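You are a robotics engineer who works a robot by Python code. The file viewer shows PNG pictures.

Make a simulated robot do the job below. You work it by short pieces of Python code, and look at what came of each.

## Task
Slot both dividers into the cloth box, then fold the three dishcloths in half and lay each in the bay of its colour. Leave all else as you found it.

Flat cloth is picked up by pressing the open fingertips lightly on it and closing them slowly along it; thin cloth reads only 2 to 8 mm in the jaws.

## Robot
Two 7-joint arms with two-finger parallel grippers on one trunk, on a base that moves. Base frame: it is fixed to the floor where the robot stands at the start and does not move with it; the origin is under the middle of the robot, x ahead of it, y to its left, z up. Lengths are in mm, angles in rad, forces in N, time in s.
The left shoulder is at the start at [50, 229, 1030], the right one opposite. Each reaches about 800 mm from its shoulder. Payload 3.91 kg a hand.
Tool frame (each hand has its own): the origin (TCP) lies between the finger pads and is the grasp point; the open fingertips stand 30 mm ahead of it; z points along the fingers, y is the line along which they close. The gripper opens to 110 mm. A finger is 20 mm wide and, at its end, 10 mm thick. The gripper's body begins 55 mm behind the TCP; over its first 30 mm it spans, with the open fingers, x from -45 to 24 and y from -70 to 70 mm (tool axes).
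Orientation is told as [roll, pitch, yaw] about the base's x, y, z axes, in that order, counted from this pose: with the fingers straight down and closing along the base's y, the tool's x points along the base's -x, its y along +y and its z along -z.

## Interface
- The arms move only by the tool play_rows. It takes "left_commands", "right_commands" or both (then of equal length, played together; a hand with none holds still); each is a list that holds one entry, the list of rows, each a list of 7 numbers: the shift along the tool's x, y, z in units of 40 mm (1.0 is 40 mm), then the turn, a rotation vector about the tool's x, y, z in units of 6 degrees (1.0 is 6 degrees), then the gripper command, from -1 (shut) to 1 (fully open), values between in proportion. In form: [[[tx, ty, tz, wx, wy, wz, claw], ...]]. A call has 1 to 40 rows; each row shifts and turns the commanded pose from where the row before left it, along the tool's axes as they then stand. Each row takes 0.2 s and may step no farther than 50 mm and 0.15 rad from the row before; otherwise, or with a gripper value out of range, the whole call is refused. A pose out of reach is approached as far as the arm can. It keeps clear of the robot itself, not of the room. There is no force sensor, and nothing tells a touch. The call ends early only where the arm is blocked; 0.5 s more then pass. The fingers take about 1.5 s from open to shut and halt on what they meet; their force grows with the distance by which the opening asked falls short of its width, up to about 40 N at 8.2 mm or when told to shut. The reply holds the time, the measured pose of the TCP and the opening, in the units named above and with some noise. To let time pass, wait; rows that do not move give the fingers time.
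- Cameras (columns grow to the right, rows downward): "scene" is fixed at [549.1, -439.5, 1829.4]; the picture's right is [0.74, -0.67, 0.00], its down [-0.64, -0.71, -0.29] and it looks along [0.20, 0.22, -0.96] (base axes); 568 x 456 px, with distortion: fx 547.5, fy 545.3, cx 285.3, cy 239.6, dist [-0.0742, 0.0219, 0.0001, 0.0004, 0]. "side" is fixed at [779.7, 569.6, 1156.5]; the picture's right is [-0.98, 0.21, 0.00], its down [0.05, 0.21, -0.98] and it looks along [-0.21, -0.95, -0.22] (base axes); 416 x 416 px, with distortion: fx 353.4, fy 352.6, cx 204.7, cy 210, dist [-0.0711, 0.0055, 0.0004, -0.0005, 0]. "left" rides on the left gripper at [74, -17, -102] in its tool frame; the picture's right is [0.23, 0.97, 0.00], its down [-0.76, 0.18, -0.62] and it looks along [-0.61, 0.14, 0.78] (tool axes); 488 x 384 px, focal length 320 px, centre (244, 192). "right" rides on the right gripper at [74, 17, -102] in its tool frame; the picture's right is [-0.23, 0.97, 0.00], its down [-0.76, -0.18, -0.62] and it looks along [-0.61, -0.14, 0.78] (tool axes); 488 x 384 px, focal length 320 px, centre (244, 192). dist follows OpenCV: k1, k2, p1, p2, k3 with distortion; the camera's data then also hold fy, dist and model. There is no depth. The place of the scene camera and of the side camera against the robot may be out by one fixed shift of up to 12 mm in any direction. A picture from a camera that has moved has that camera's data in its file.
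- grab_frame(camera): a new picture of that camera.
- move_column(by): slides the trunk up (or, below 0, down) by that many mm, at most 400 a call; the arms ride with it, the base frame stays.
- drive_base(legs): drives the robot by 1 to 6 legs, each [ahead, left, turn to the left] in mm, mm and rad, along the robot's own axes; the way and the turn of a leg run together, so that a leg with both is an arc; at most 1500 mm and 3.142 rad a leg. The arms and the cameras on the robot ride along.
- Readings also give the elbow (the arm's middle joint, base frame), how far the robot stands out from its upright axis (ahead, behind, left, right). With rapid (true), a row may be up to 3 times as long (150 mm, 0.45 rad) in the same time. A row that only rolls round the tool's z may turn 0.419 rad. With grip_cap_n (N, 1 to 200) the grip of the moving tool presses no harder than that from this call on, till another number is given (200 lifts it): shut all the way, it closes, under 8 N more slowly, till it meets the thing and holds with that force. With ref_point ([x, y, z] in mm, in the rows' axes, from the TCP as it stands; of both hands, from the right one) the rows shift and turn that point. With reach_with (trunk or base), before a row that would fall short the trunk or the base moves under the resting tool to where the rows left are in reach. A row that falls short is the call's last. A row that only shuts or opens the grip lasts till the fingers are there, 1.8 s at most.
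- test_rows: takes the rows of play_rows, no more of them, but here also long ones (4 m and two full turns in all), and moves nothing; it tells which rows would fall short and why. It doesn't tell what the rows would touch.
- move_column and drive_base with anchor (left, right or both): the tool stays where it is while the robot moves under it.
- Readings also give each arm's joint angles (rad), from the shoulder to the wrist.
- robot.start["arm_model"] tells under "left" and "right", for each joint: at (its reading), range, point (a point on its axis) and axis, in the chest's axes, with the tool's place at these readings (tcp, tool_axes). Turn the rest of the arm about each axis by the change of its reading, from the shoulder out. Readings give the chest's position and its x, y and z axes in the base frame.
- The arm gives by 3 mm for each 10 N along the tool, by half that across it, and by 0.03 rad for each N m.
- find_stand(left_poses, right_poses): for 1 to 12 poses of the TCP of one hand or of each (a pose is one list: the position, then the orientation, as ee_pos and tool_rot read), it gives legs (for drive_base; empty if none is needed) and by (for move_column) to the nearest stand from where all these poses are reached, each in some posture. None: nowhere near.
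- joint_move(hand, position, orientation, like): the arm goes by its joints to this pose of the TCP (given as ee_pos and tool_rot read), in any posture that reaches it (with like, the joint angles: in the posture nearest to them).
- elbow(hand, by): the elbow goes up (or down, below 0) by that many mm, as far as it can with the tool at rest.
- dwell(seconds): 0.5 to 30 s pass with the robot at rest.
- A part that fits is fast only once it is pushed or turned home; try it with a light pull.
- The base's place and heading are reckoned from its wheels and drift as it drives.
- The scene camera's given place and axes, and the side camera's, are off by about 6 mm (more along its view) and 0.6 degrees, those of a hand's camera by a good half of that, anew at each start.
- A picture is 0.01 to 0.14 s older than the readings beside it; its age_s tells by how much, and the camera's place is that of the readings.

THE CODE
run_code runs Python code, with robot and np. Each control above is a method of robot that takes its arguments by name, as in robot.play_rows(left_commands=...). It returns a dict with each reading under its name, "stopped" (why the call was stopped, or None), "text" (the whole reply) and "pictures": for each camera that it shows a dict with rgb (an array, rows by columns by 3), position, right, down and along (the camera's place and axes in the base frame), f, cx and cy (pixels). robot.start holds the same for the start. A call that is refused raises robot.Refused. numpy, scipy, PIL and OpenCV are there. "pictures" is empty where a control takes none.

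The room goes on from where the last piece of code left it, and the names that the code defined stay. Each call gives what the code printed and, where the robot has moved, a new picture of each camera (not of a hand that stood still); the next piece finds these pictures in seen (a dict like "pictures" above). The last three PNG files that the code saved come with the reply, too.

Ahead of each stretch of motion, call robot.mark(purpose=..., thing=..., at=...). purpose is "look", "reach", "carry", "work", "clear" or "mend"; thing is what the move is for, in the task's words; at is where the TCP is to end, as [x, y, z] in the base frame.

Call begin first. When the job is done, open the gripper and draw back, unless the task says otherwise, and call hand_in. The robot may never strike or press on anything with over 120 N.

Request:
begin()

```text
The code runs in /workdir/runs/start0.
time_s: 0.0
left_ee_pos: [352.8, -6.0, 1099.6]
left_tool_rot: [0.0, 0.0, 0.0]
left_opening: 109.9
left_joint angles: [1.958, 0.162, -1.168, 1.555, -1.154, 2.011, -1.574]
left_elbow: [332.3, 258.6, 1154.5]
right_ee_pos: [374.3, -300.3, 1061.2]
right_tool_rot: [0.003, 0.0, 0.0]
right_opening: 109.7
right_joint angles: [-0.251, 2.285, 0.595, 1.848, -0.841, 1.593, -2.546]
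right_elbow: [117.0, -456.4, 1229.1]
trunk travel left (down, up): [-250.0, 253.0]
robot x, y, heading: [-3.3, 3.6, 0.001]
stands out: [422.0, 295.0, 325.0, 531.0]
chest position: [-0.2, 0.1, 1028.6]
chest axes: [[1.0, 0.0, 0.0], [0.0, 1.0, 0.0], [0.0, 0.0, 1.0]]
at 0 s; pictures: scene, right, left, side
```

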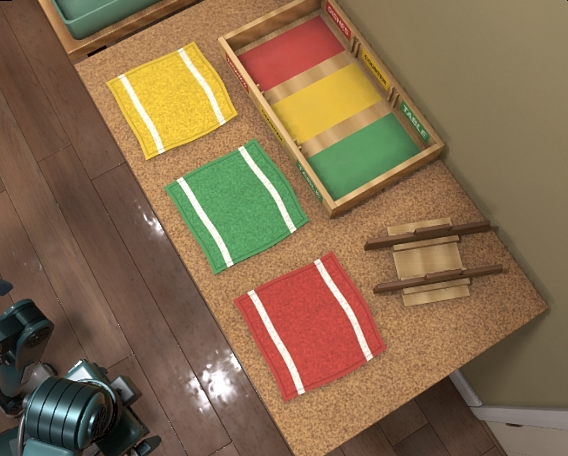

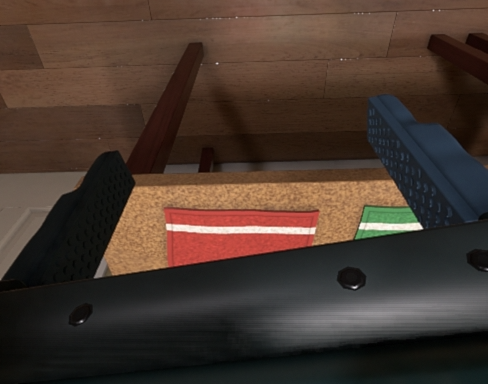

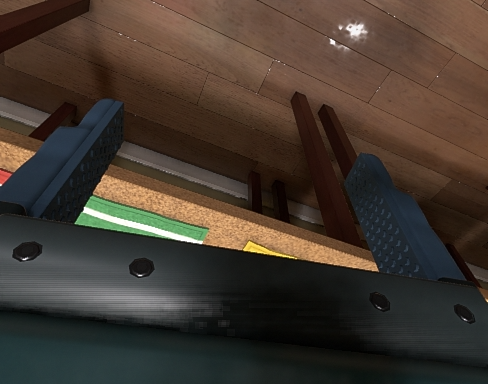

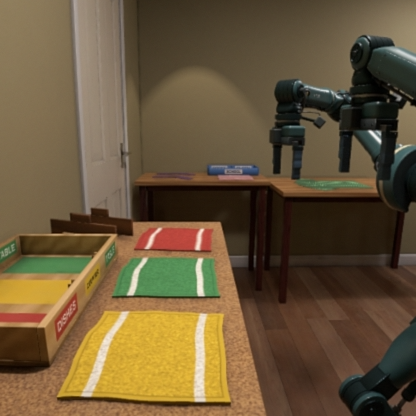

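```python
import json, cv2, os
from PIL import Image
s=robot.start
print(s.keys())
for k,v in s.items():
    if k not in('pictures',): print(k, v)
for c,p in s['pictures'].items():
    print(c,{k:v for k,v in p.items() if k!='rgb'})
def up(rgb,name,box=None,sc=3):
    im=Image.fromarray(np.asarray(rgb).astype(np.uint8))
    if box: im=im.crop(box)
    im=im.resize((int(im.width*sc),int(im.height*sc)),Image.BICUBIC); im.save(name)
up(s['pictures']['scene']['rgb'],'a.png',(200,0,460,230),5)
up(s['pictures']['scene']['rgb'],'b.png',(340,190,540,330),7)
up(s['pictures']['side']['rgb'],'c.png',(0,180,270,416),5)
print(os.listdir('.'))
```

```text
dict_keys(['stopped', 'text', 'time_s', 'left_ee_pos', 'left_tool_rot', 'left_opening', 'left_joint angles', 'left_elbow', 'right_ee_pos', 'right_tool_rot', 'right_opening', 'right_joint angles', 'right_elbow', 'trunk travel left (down, up)', 'robot x, y, heading', 'stands out', 'chest position', 'chest axes', 'pictures', 'arm_model'])
stopped None
text time_s: 0.0
left_ee_pos: [352.8, -6.0, 1099.6]
left_tool_rot: [0.0, 0.0, 0.0]
left_opening: 109.9
left_joint angles: [1.958, 0.162, -1.168, 1.555, -1.154, 2.011, -1.574]
left_elbow: [332.3, 258.6, 1154.5]
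right_ee_pos: [374.3, -300.3, 1061.2]
right_tool_rot: [0.003, 0.0, 0.0]
right_opening: 109.7
right_joint angles: [-0.251, 2.285, 0.595, 1.848, -0.841, 1.593, -2.546]
right_elbow: [117.0, -456.4, 1229.1]
trunk travel left (down, up): [-250.0, 253.0]
robot x, y, heading: [-3.3, 3.6, 0.001]
stands out: [422.0, 295.0, 325.0, 531.0]
chest position: [-0.2, 0.1, 1028.6]
chest axes: [[1.0, 0.0, 0.0], [0.0, 1.0, 0.0], [0.0, 0.0, 1.0]]
time_s 0.0
left_ee_pos [352.8, -6.0, 1099.6]
left_tool_rot [0.0, 0.0, 0.0]
left_opening 109.9
left_joint angles [1.958, 0.162, -1.168, 1.555, -1.154, 2.011, -1.574]
left_elbow [332.3, 258.6, 1154.5]
right_ee_pos [374.3, -300.3, 1061.2]
right_tool_rot [0.003, 0.0, 0.0]
right_opening 109.7
right_joint angles [-0.251, 2.285, 0.595, 1.848, -0.841, 1.593, -2.546]
right_elbow [117.0, -456.4, 1229.1]
trunk travel left (down, up) [-250.0, 253.0]
robot x, y, heading [-3.3, 3.6, 0.001]
stands out [422.0, 295.0, 325.0, 531.0]
chest position [-0.2, 0.1, 1028.6]
chest axes [[1.0, 0.0, 0.0], [0.0, 1.0, 0.0], [0.0, 0.0, 1.0]]
arm_model {'left': {'at': [1.95878, 0.16197, -1.16745, 1.55474, -1.15401, 2.00992, -1.57446], 'range': [[-1.15192, 2.96706], [-0.40143, 2.56563], [-2.56563, 2.56563], [0.03491, 2.51327], [-2.86234, 2.86234], [-2.00713, 2.00713], [-3.00197, 3.00197]], 'point': [[50.0, 164.6, 0.0], [50.0, 229.0, 0.0], [135.0, 244.0, 34.7], [333.0, 260.8, 124.1], [351.6, 177.5, 172.3], [352.3, -7.2, 259.1], [352.3, -7.2, 204.1]], 'axis': [[0.0, -1.0, 0.0], [-0.3782, 0.0, 0.9257], [-0.9136, -0.1612, -0.3733], [0.4065, -0.3874, -0.8275], [-0.0034, 0.905, -0.4254], [1.0, 0.0039, 0.0003], [-0.0003, 0.0003, 1.0]], 'slides': [False, False, False, False, False, False, False], 'tcp': [352.3, -7.2, 69.1], 'tool_axes': [[-1.0, -0.0002, -0.0003], [-0.0002, 1.0, -0.0003], [0.0003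, -0.0003, -1.0]]}, 'right': {'at': [-0.25045, 2.28411, 0.59533, 1.849, -0.84055, 1.59366, -2.54731], 'range': [[-1.15192, 2.96706], [-0.40143, 2.56563], [-2.56563, 2.56563], [0.03491, 2.51327], [-2.86234, 2.86234], [-2.00713, 2.00713], [-3.00197, 3.00197]], 'point': [[50.0, -164.6, 0.0], [50.0, -229.0, 0.0], [65.1, -299.3, 59.0], [118.4, -456.1, 200.6], [206.0, -414.8, 216.2], [374.9, -300.5, 221.0], [374.9, -300.4, 166.0]], 'axis': [[0.0, -1.0, 0.0], [-0.9688, 0.0, 0.2479], [0.1622, -0.7562, 0.6339], [-0.3881, 0.5417, 0.7456], [0.8278, 0.5605, 0.0236], [-0.5607, 0.828, 0.0012], [-0.0001, 0.0014, -1.0]], 'slides': [False, False, False, False, False, False, False], 'tcp': [374.9, -300.2, 31.0], 'tool_axes': [[-1.0, -0.0009, 0.0001], [-0.0009, 1.0, 0.0014], [-0.0001, 0.0014, -1.0]]}}
scene {'position': array([ 549.1, -439.5, 1829.4]), 'right': array([ 0.7405, -0.672 ,  0.    ]), 'down': array([-0.6429, -0.7085, -0.2911]), 'along': array([ 0.1956,  0.2156, -0.9567]), 'f': 547.5, 'cx': 285.3, 'cy': 239.6, 'fy': 545.3, 'dist': array([-0.0742,  0.0219,  0.0001,  0.0004,  0.    ]), 'model': 'radial', 'age_s': 0.1}
right {'position': array([ 300.3, -282.2, 1162.8]), 'right': array([0.2266, 0.974 , 0.0016]), 'down': array([ 0.7618, -0.1782,  0.6228]), 'along': array([ 0.6068, -0.1399, -0.7824]), 'f': 320.2, 'cx': 244.0, 'cy': 192.0, 'age_s': 0.028}
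left {'position': array([ 278.3,  -25.3, 1199.6]), 'right': array([-2.284e-01,  9.736e-01, -5.000e-04]), 'down': array([0.7613, 0.1789, 0.6233]), 'along': array([ 0.6069,  0.1419, -0.782 ]), 'f': 320.2, 'cx': 244.0, 'cy': 192.0, 'age_s': 0.041}
side {'position': array([ 779.7,  569.6, 1156.5]), 'right': array([-0.9774,  0.2114,  0.    ]), 'down': array([ 0.0457,  0.2113, -0.9763]), 'along': array([-0.2064, -0.9543, -0.2162]), 'f': 353.4, 'cx': 204.7, 'cy': 210.0, 'fy': 352.6, 'dist': array([-0.0711,  0.0055,  0.0004, -0.0005,  0.    ]), 'model': 'radial', 'age_s': 0.1}
['now.json', '.link', '.new', 'a.png', '.mark', 'c.png', '.shown', 'printed.txt', 'pics', 'b.png']
at 0 s; pictures: a.png, b.png, c.png
```

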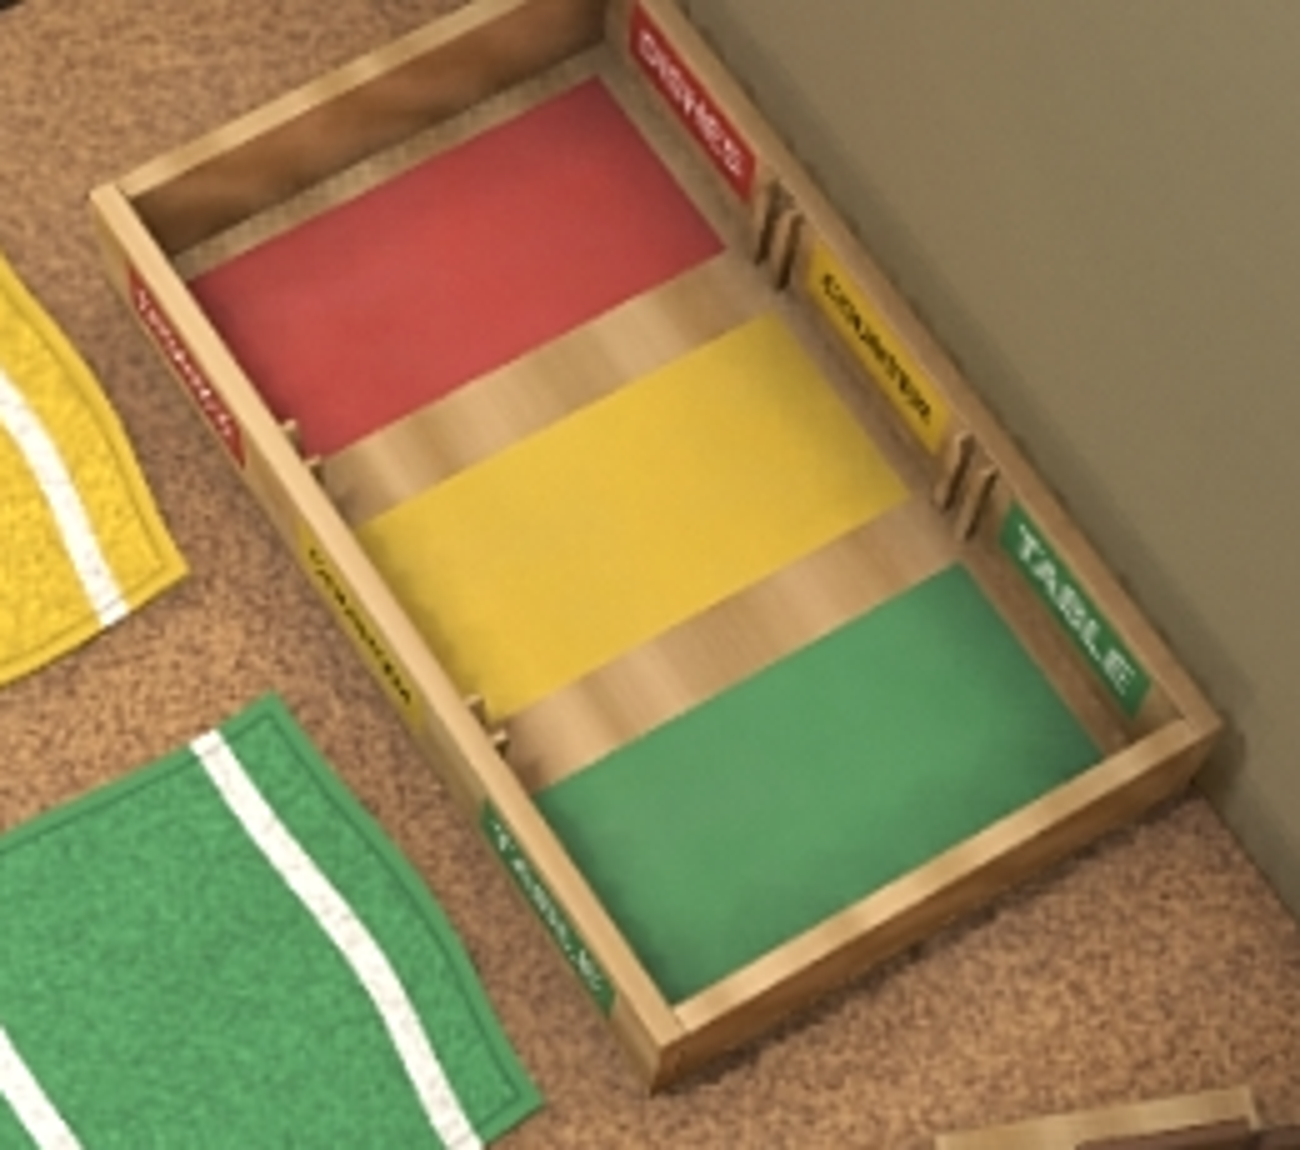

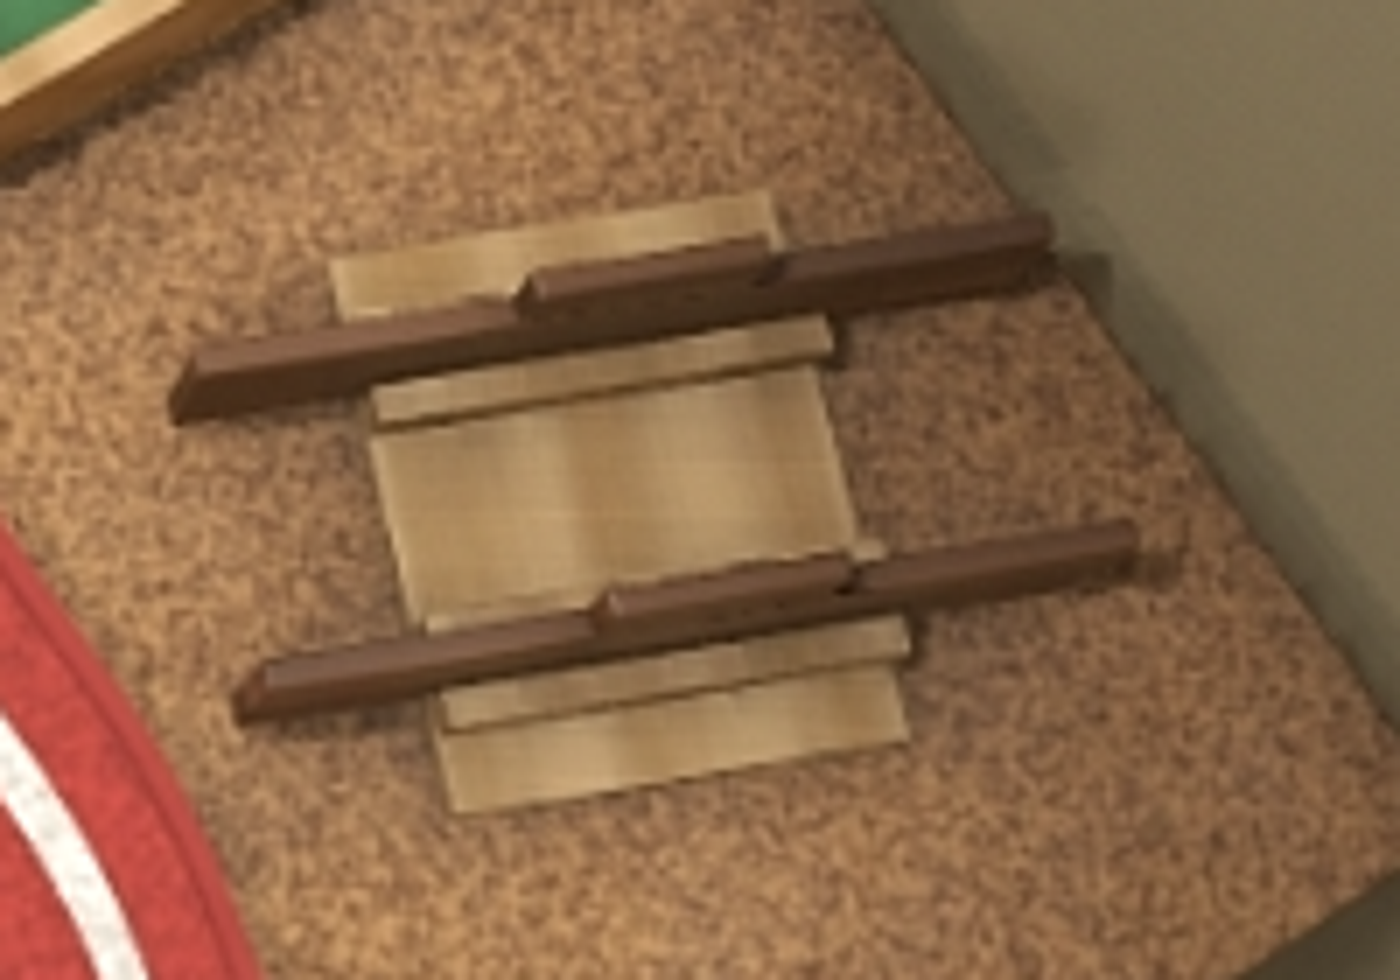

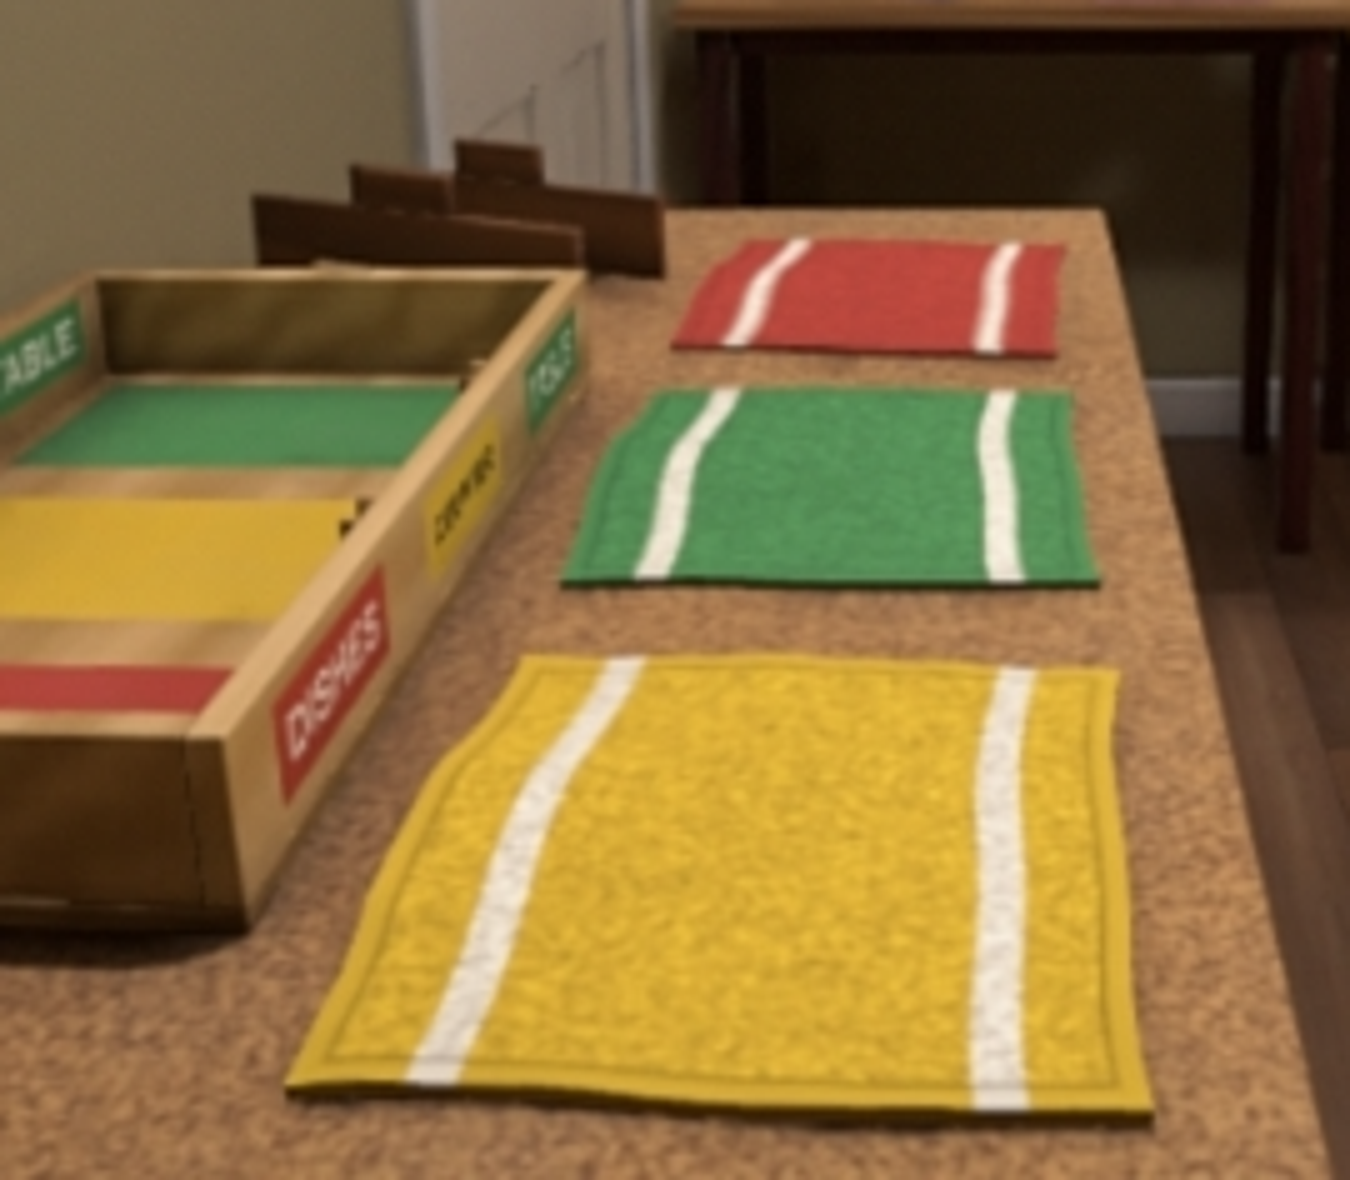

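```python
from scipy.spatial.transform import Rotation as Rot
np.set_printoptions(precision=1,suppress=True,linewidth=150)
def Kd(p):
    K=np.array([[p['f'],0,p['cx']],[0,p.get('fy',p['f']),p['cy']],[0,0,1.]]); d=np.array(p.get('dist',np.zeros(5)),float); return K,d
def Rc(p):
    R=np.array([p['right'],p['down'],p['along']],float); U,_,V=np.linalg.svd(R); return U@V
def ray(p,uv):
    K,d=Kd(p); n=cv2.undistortPoints(np.array([[uv]],float),K,d)[0,0]
    v=Rc(p).T@np.array([n[0],n[1],1]); return np.array(p['position'],float), v/np.linalg.norm(v)
def onz(p,uv,z):
    o,v=ray(p,uv); return o+v*(z-o[2])/v[2]
def proj(p,P):
    K,d=Kd(p); P=np.atleast_2d(np.array(P,float)); Q=(P-p['position'])@Rc(p).T
    return cv2.projectPoints(Q,np.zeros(3),np.zeros(3),K,d)[0][:,0]
def tri(*obs):
    A=np.zeros((3,3));b=np.zeros(3);rs=[]
    for p,uv in obs:
        o,v=ray(p,uv); M=np.eye(3)-np.outer(v,v);A+=M;b+=M@o;rs.append((o,M))
    X=np.linalg.solve(A,b); return X,np.array([np.linalg.norm(M@(X-o)) for o,M in rs])
def avg(cam,n=8):
    ps=[robot.grab_frame(camera=cam)['pictures'][cam] for i in range(n)]
    p=dict(ps[-1]); p['rgb']=np.mean([q['rgb'].astype(float) for q in ps],0)
    for k in('position','right','down','along'): p[k]=np.mean([q[k] for q in ps],0)
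    return p
SC=avg('scene');SD=avg('side');R0=avg('right');L0=avg('left')
def zoom(p,name,box,sc,pts=None,gain=1.0,gamma=1.0):
    rgb=np.clip(255*(np.clip(p['rgb'].astype(float)*gain,0,255)/255)**gamma,0,255).astype(np.uint8)
    x0,y0,x1,y1=box
    im=cv2.resize(np.ascontiguousarray(rgb[y0:y1,x0:x1]),None,fx=sc,fy=sc,interpolation=cv2.INTER_CUBIC)
    st=10 if sc>=5 else 20
    for x in range((x0//st+1)*st,x1,st):
        X=int((x-x0+.5)*sc); cv2.line(im,(X,0),(X,8),(0,255,255),1); cv2.putText(im,str(x),(X-12,20),0,.38,(0,255,255),1)
    for y in range((y0//st+1)*st,y1,st):
        Y=int((y-y0+.5)*sc); cv2.line(im,(0,Y),(8,Y),(0,255,255),1); cv2.putText(im,str(y),(10,Y+4),0,.38,(0,255,255),1)
    if pts is not None:
        for u,v in pts:
            c=(int(round((u-x0+.5)*sc)),int(round((v-y0+.5)*sc))); cv2.drawMarker(im,c,(0,255,255),cv2.MARKER_CROSS,9,1)
    Image.fromarray(im).save(name)
def A(x,y): return (200+x/5-.5,y/5-.5)
def B(x,y): return (340+x/7-.5,190+y/7-.5)
def C(x,y): return (x/5-.5,180+y/5-.5)
pairs={'box NL top':(A(92,195),C(222,738)),'box NR top':(A(665,1048),C(586,270)),'box FR top':(A(1222,722),C(88,270)),
'box NR bot':(A(655,1090),C(590,385)),
'yel FR':(A(187,572),C(522,657)),'grn FL':(A(273,692),C(562,580)),'grn FR':(A(543,1103),C(655,392)),
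'd1 near top':(B(196,352),C(582,230)),'d1 far top':(B(1048,216),C(253,196)),'d1 tab far':(B(768,240),C(351,166)),'d1 tab near':(B(530,277),C(448,174)),
'd2 near top':(B(266,668),C(664,198)),'d2 tab far':(B(845,558),C(456,142)),'d2 tab near':(B(610,596),C(542,148)),'d2 near bot':(B(238,718),C(664,277)),
'green mat FR':(A(1100,757),C(115,385))}
for k,(a,b) in pairs.items(): print(k,*tri((SC,a),(SD,b)))
zoom(SC,'a.png',(90,20,330,290),5); zoom(SC,'b.png',(200,230,420,430),6)
```

```text
box NL top [901.4 155.3 929.3] [11. 11.]
box NR top [ 822.7 -250.4  926.9] [9.5 9.5]
box FR top [1058.3 -298.1  929.6] [11.6 11.6]
box NR bot [ 825.  -248.   870.9] [10.6 10.6]
yel FR [838.3  30.2 877.2] [8.8 8.8]
grn FL [828.7 -30.8 874.3] [9.5 9.5]
grn FR [ 792.6 -224.   872.9] [8.4 8.4]
d1 near top [ 827.8 -331.5  925.7] [10.5 10.5]
d1 far top [1012.3 -451.7  925.5] [10.3 10.3]
d1 tab far [ 948.  -408.6  947.8] [7.1 7.1]
d1 tab near [ 895.5 -375.8  948.6] [8.9 8.9]
d2 near top [ 785.2 -399.1  923.6] [10.2 10.2]
d2 tab far [ 901.4 -475.4  945.4] [9.3 9.3]
d2 tab near [ 851.8 -443.4  946.3] [10.1 10.1]
d2 near bot [ 785.4 -401.5  876.8] [8.3 8.3]
green mat FR [1042.4 -268.3  880.3] [10.2 10.2]
at 0 s; pictures: a.png, b.png
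```

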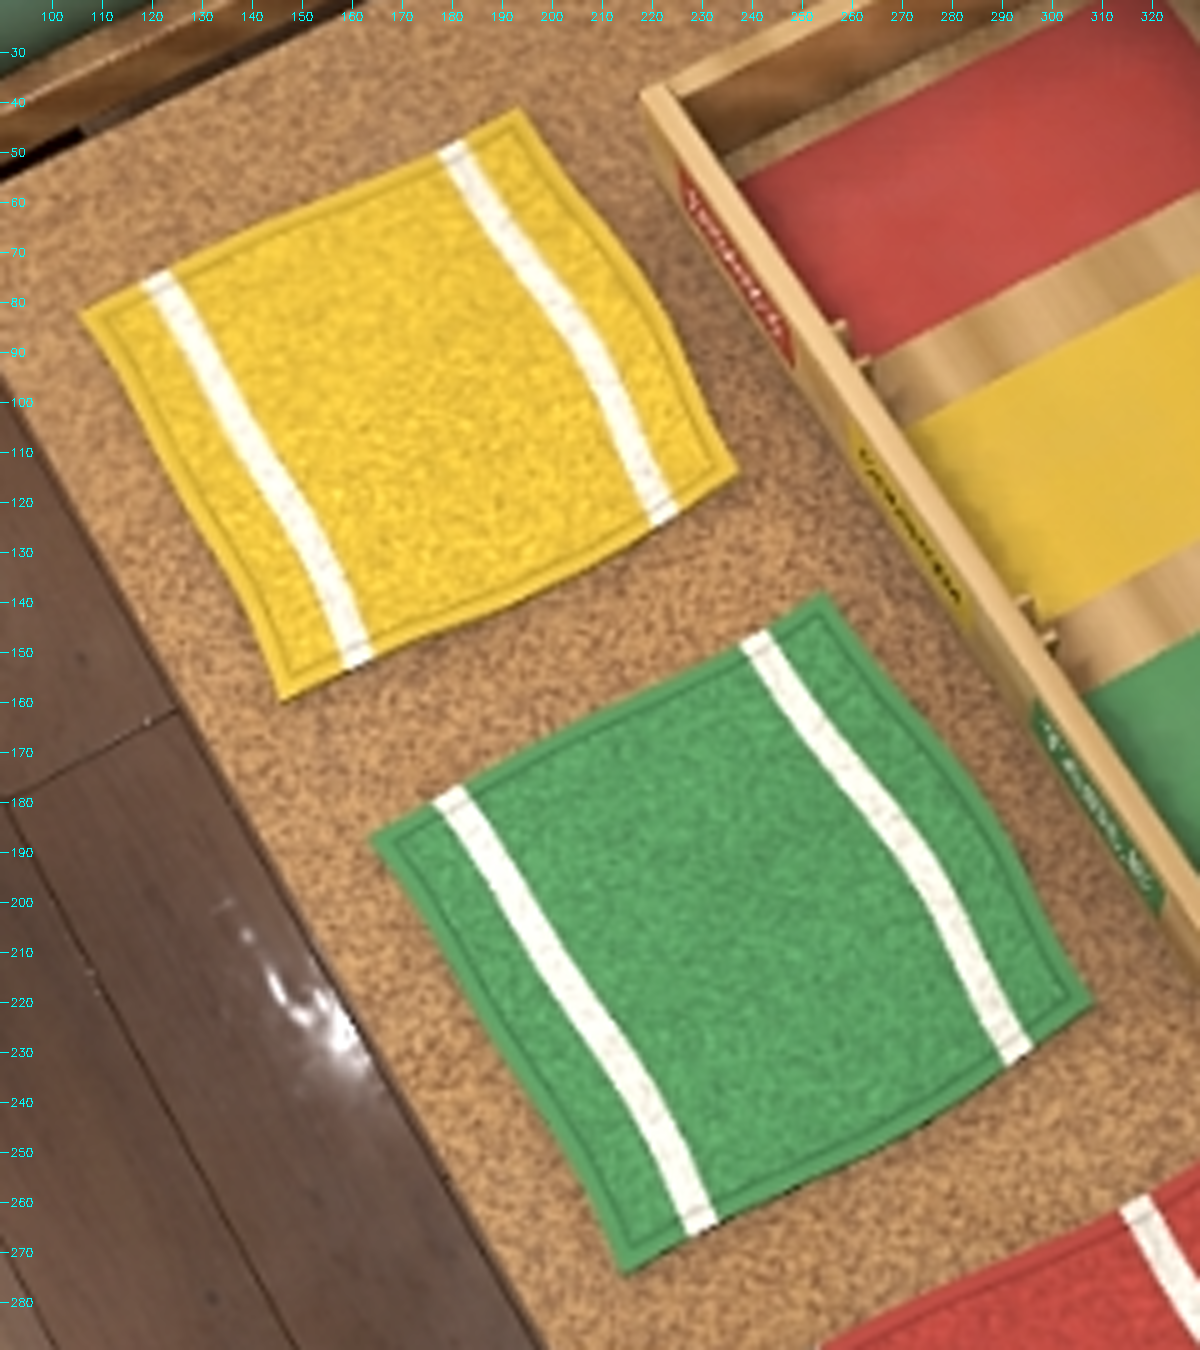

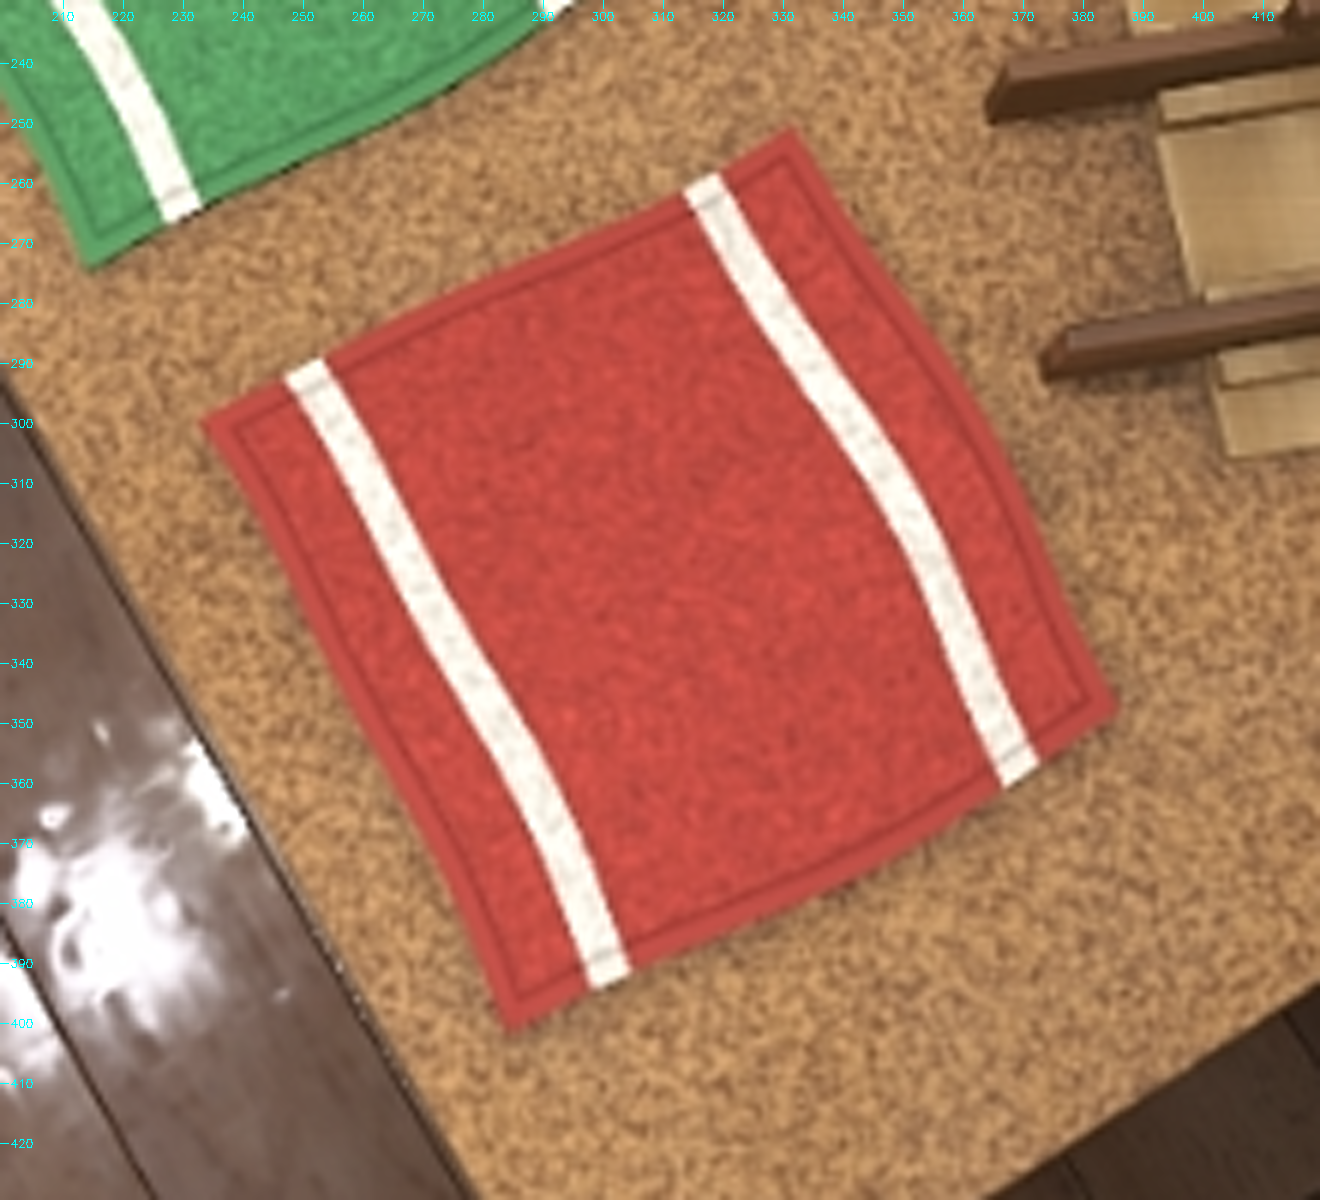

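```python
zoom(R0,'a.png',(90,150,440,290),4); zoom(L0,'b.png',(0,140,390,300),3.5); zoom(SD,'c.png',(240,20,416,230),6,gain=1.6)
```

```text
at 0 s; pictures: a.png, b.png, c.png
```

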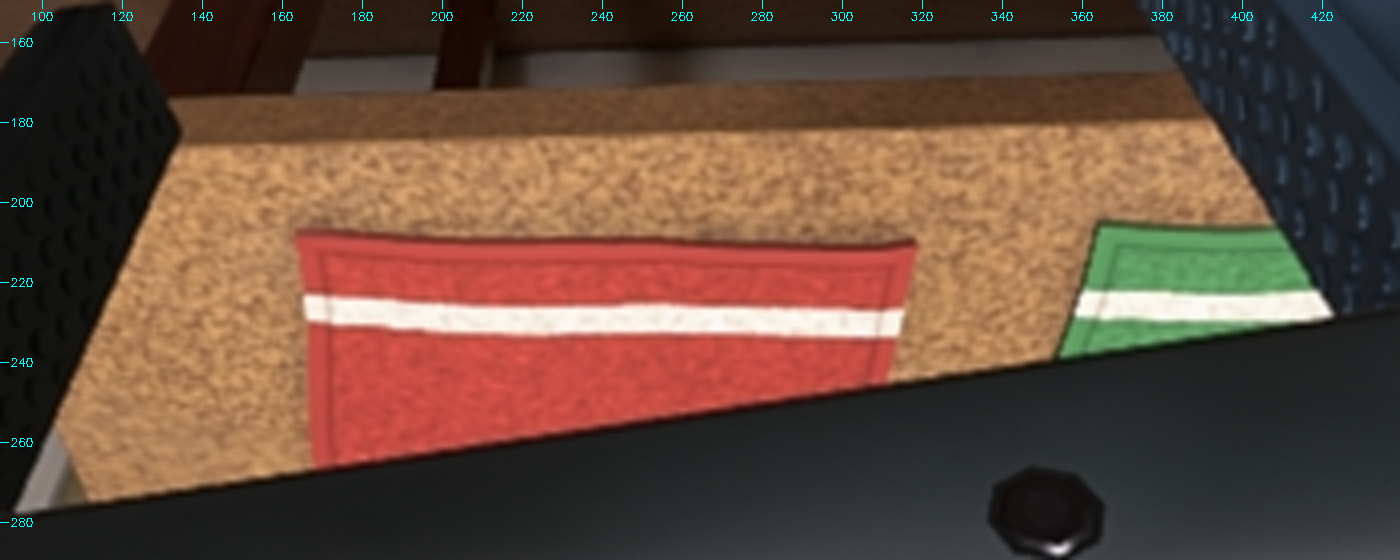

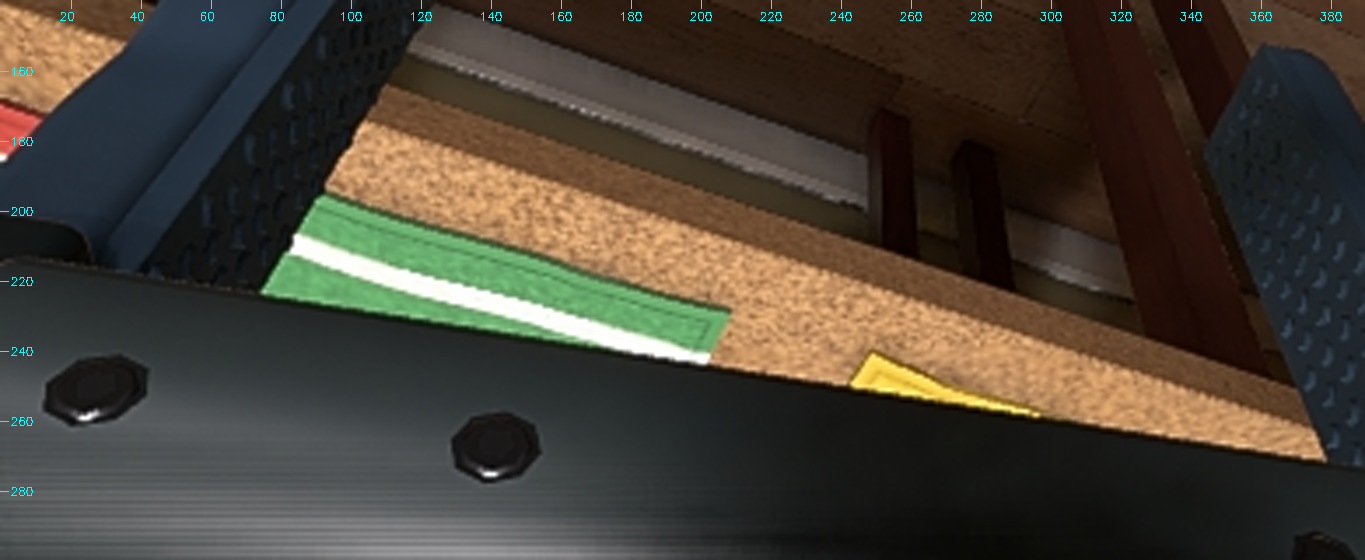

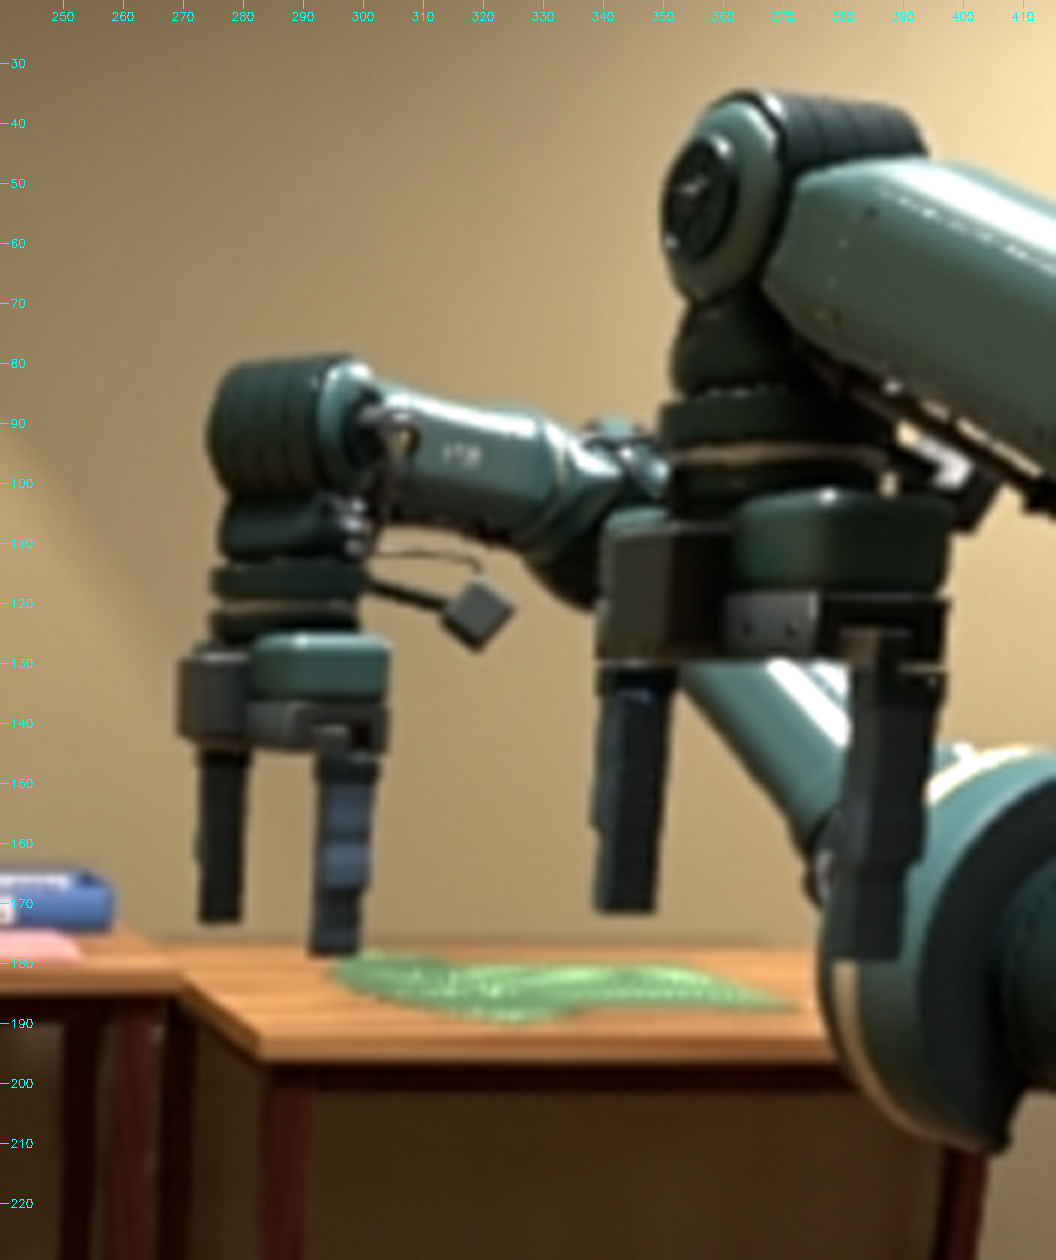

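```python
from scipy.optimize import least_squares
def Z(x,y,x0,y0,sc): return (x0+x/sc-.5,y0+y/sc-.5)
A2=lambda x,y:Z(x,y,90,20,5); B2=lambda x,y:Z(x,y,200,230,6); RR=lambda x,y:Z(x,y,90,150,4); LL=lambda x,y:Z(x,y,0,140,3.5); S2=lambda x,y:Z(x,y,240,20,6)
views={'sc':(SC,'scene'),'sd':(SD,'side'),'r0':(R0,'right'),'l0':(L0,'left')}
obs={
'yNL':{'sc':A2(79,315),'sd':C(1153,1110)},
'yFL':{'sc':A2(519,106),'sd':C(286,1086)},
'yFR':{'sc':A2(739,468),'sd':C(522,656)},
'yNR':{'sc':A2(280,702),'sd':C(1119,671),'l0':LL(872,352)},
'gNL':{'sc':A2(369,836),'sd':C(1100,581),'l0':LL(732,311)},
'gFL':{'sc':A2(823,591),'sd':C(562,580)},
'gFR':{'sc':A2(1095,1000),'sd':C(655,391)},
'gNR':{'sc':A2(623,1276),'sd':C(1072,395),'l0':LL(320,195),'r0':RR(1097,223)},
'rNL':{'sc':B2(200,421),'sd':C(1057,354),'r0':RR(918,243)},
'rFL':{'sc':B2(793,126),'sd':C(672,345)},
'rFR':{'sc':B2(1119,709),'sd':C(748,240)},
'rNR':{'sc':B2(508,1034),'sd':C(1066,245),'r0':RR(297,233)},
}
cloth_pts=list(obs)
for k,(a,b) in pairs.items():
    if k in('yel FR','grn FL','grn FR'): continue
    obs[k]={'sc':a,'sd':b}
known=[('sd',S2(220,923),(374.3,-300.3-60,1031.2)),('sd',S2(334,955),(374.3,-300.3+60,1031.2)),('sd',S2(625,913),(352.8,-66,1069.6)),('sd',S2(866,960),(352.8,54,1069.6))]
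cams=['scene','side','right','left']
def corr(p,e):
    q=dict(p); R=Rc(p); q['position']=np.array(p['position'],float)+R.T@e[:3]
    R2=Rot.from_rotvec(np.radians(e[3:6])).as_matrix()@R
    q['right'],q['down'],q['along']=R2; return q
def ba():
    names=list(obs); X0=[tri(*[(views[v][0],uv) for v,uv in obs[n].items()])[0] for n in names]
    def res(x):
        E=x[:24].reshape(4,6); zc=x[24]; sh=x[25:28]; X=x[28:].reshape(-1,3); r=[]
        V={}
        for v,(p,c) in views.items():
            V[v]=corr(p,E[cams.index(c)])
            if c in('scene','side'): V[v]['position']=V[v]['position']+sh
        for n,P in zip(names,X):
            for v,uv in obs[n].items(): r+=list((proj(V[v],P)[0]-uv)/(0.5 if n in cloth_pts else 0.8))
            if n in cloth_pts: r.append((P[2]-zc)/0.5)
        for v,uv,P in known: r+=list((proj(V[v],P)[0]-uv)/0.8)
        r+=list(sh/5)
        for i,c in enumerate(cams):
            k=1 if i<2 else .55
            r+=list(E[i,:3]/(np.array([4,4,7])*k))+list(E[i,3:]/(.45*k))
        return np.array(r)
    x0=np.r_[np.zeros(24),875,0,0,0,np.ravel(X0)]
    o=least_squares(res,x0,loss='soft_l1',f_scale=2)
    cov=np.linalg.inv(o.jac.T@o.jac)
    return o,names,np.sqrt(np.diag(cov))
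o,names,sd=ba()
print(o.cost,np.round(o.x[:24].reshape(4,6),2).tolist(),o.x[24:28],sd[24])
PT=dict(zip(names,o.x[28:].reshape(-1,3)))
for (n,P),e in zip(PT.items(),sd[28:].reshape(-1,3)): print(n,P,e)
```

```text
55.14880919610526 [[-1.5, 1.85, 13.86, 0.85, 0.13, 0.2], [-1.72, 0.61, -5.31, 0.27, 0.18, 0.35], [1.38, -0.32, 1.73, -0.04, -0.16, -0.09], [0.72, -2.94, -49.02, -0.22, 0.0, -0.4]] [853.8   0.6   2.8  -7.5] 1.961050134514478
yNL [685.  259.1 853.6] [3.1 2.8 2. ]
yFL [878.  215.4 853.7] [3.9 2.9 2. ]
yFR [835.9  24.4 854.4] [3.4 2.5 2.1]
yNR [641.8  67.7 853.9] [2.6 2.2 2. ]
gNL [631.1  -1.3 853.4] [2.4 2.2 2. ]
gFL [825.5 -36.5 853.8] [3.3 2.4 2. ]
gFR [ 790.4 -228.9  853.9] [3.  2.5 2. ]
gNR [ 596.4 -191.2  853.6] [2.1 2.3 2. ]
rNL [ 590.9 -248.2  853.8] [2.1 2.3 2. ]
rFL [ 781.5 -300.1  853.7] [2.9 2.7 2. ]
rFR [ 731.9 -489.8  853.8] [2.7 3.4 2. ]
rNR [ 541.1 -439.8  853.9] [2.  2.9 2. ]
box NL top [899.1 150.4 907.1] [3.9 3.  2.3]
box NR top [ 820.6 -254.4  908.5] [3.2 2.8 2.7]
box FR top [1057.9 -298.5  908.4] [4.5 3.3 3.1]
box NR bot [ 822.9 -252.5  851.5] [3.3 2.9 2.9]
d1 near top [ 826.6 -335.   907.4] [3.3 3.  2.9]
d1 far top [1012.3 -452.7  904.6] [4.4 3.7 3.4]
d1 tab far [ 946.  -410.   927.8] [4.1 3.5 3.3]
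d1 tab near [ 894.2 -377.9  929.5] [3.6 3.2 3. ]
d2 near top [ 784.2 -402.7  905.7] [3.1 3.2 3.1]
d2 tab far [ 901.  -477.2  926.1] [3.7 3.6 3.3]
d2 tab near [ 851.3 -445.9  927.8] [3.5 3.4 3.2]
d2 near bot [ 783.4 -405.6  858. ] [3.1 3.2 3.2]
green mat FR [1041.5 -269.6  858.3] [4.5 3.3 3.2]
at 0 s; pictures: none, as the robot has not moved
```

```python
del obs['gNR']['l0']
o,names,sd=ba()
print(o.cost,np.round(o.x[:24].reshape(4,6),2).tolist(),o.x[24:28],sd[24])
PT=dict(zip(names,o.x[28:].reshape(-1,3)))
for (n,P),e in zip(PT.items(),sd[28:].reshape(-1,3)): print(n,P,e)
def fixv(p,c,o=None):
    q=corr(p,EE[c])
    if c in('scene','side'): q['position']=q['position']+SH
    return q
EE=dict(zip(cams,o.x[:24].reshape(4,6))); SH=o.x[25:28]
SCc=fixv(SC,'scene'); SDc=fixv(SD,'side')
for v,uv,P in known: print(proj(SDc,P)-uv)
zoom(SC,'a.png',(335,20,425,125),12); zoom(SC,'b.png',(235,70,325,170),12); zoom(SD,'c.png',(0,195,145,290),9,gamma=.7)
```

```text
17.991025374825526 [[-0.92, 2.45, 10.0, 0.91, 0.17, 0.11], [-1.77, 1.13, -6.05, 0.23, 0.11, 0.36], [-0.23, -1.16, 2.08, -0.11, 0.01, -0.06], [-0.52, 0.66, -0.69, 0.07, 0.06, 0.04]] [853.2   0.7   1.8  -7.8] 1.8988573621221205
yNL [684.6 258.7 853.1] [3.  2.7 1.9]
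yFL [877.9 214.6 853. ] [3.8 2.8 2. ]
yFR [835.5  23.  853.8] [3.3 2.4 2. ]
yNR [641.1  66.3 853.3] [2.4 2.1 1.9]
gNL [631.1   0.5 853. ] [2.3 1.9 1.9]
gFL [825.  -38.1 853.1] [3.1 2.3 2. ]
gFR [ 789.6 -231.1  853.2] [2.8 2.4 2. ]
gNR [ 594.  -194.3  852.9] [2.  2.1 1.9]
rNL [ 589.2 -250.6  853.1] [2.  2.1 1.9]
rFL [ 780.6 -302.5  853. ] [2.8 2.5 2. ]
rFR [ 730.5 -492.9  853.2] [2.7 3.2 2. ]
rNR [ 539.3 -442.4  853.3] [1.9 2.7 1.9]
box NL top [899.  149.4 906.5] [3.8 2.9 2.2]
box NR top [ 819.9 -256.8  907.9] [3.1 2.7 2.7]
box FR top [1057.9 -301.4  907.6] [4.4 3.2 3.1]
box NR bot [ 822.2 -254.9  850.7] [3.2 2.7 2.9]
d1 near top [ 825.8 -337.7  906.7] [3.2 2.9 2.9]
d1 far top [1012.  -456.1  903.9] [4.2 3.6 3.4]
d1 tab far [ 945.6 -413.2  927.1] [3.9 3.3 3.3]
d1 tab near [ 893.7 -380.9  928.9] [3.5 3.1 3. ]
d2 near top [ 783.3 -405.6  905.1] [3. 3. 3.]
d2 tab far [ 900.3 -480.6  925.5] [3.6 3.4 3.3]
d2 tab near [ 850.6 -449.   927.2] [3.3 3.3 3.1]
d2 near bot [ 782.4 -408.4  857.2] [3.  3.1 3.2]
green mat FR [1041.4 -272.3  857.4] [4.3 3.2 3.2]
[[0.2 0.1]]
[[0.1 0.4]]
[[0.2 0. ]]
[[-0.4  0.1]]
at 0 s; pictures: a.png, b.png, c.png
```

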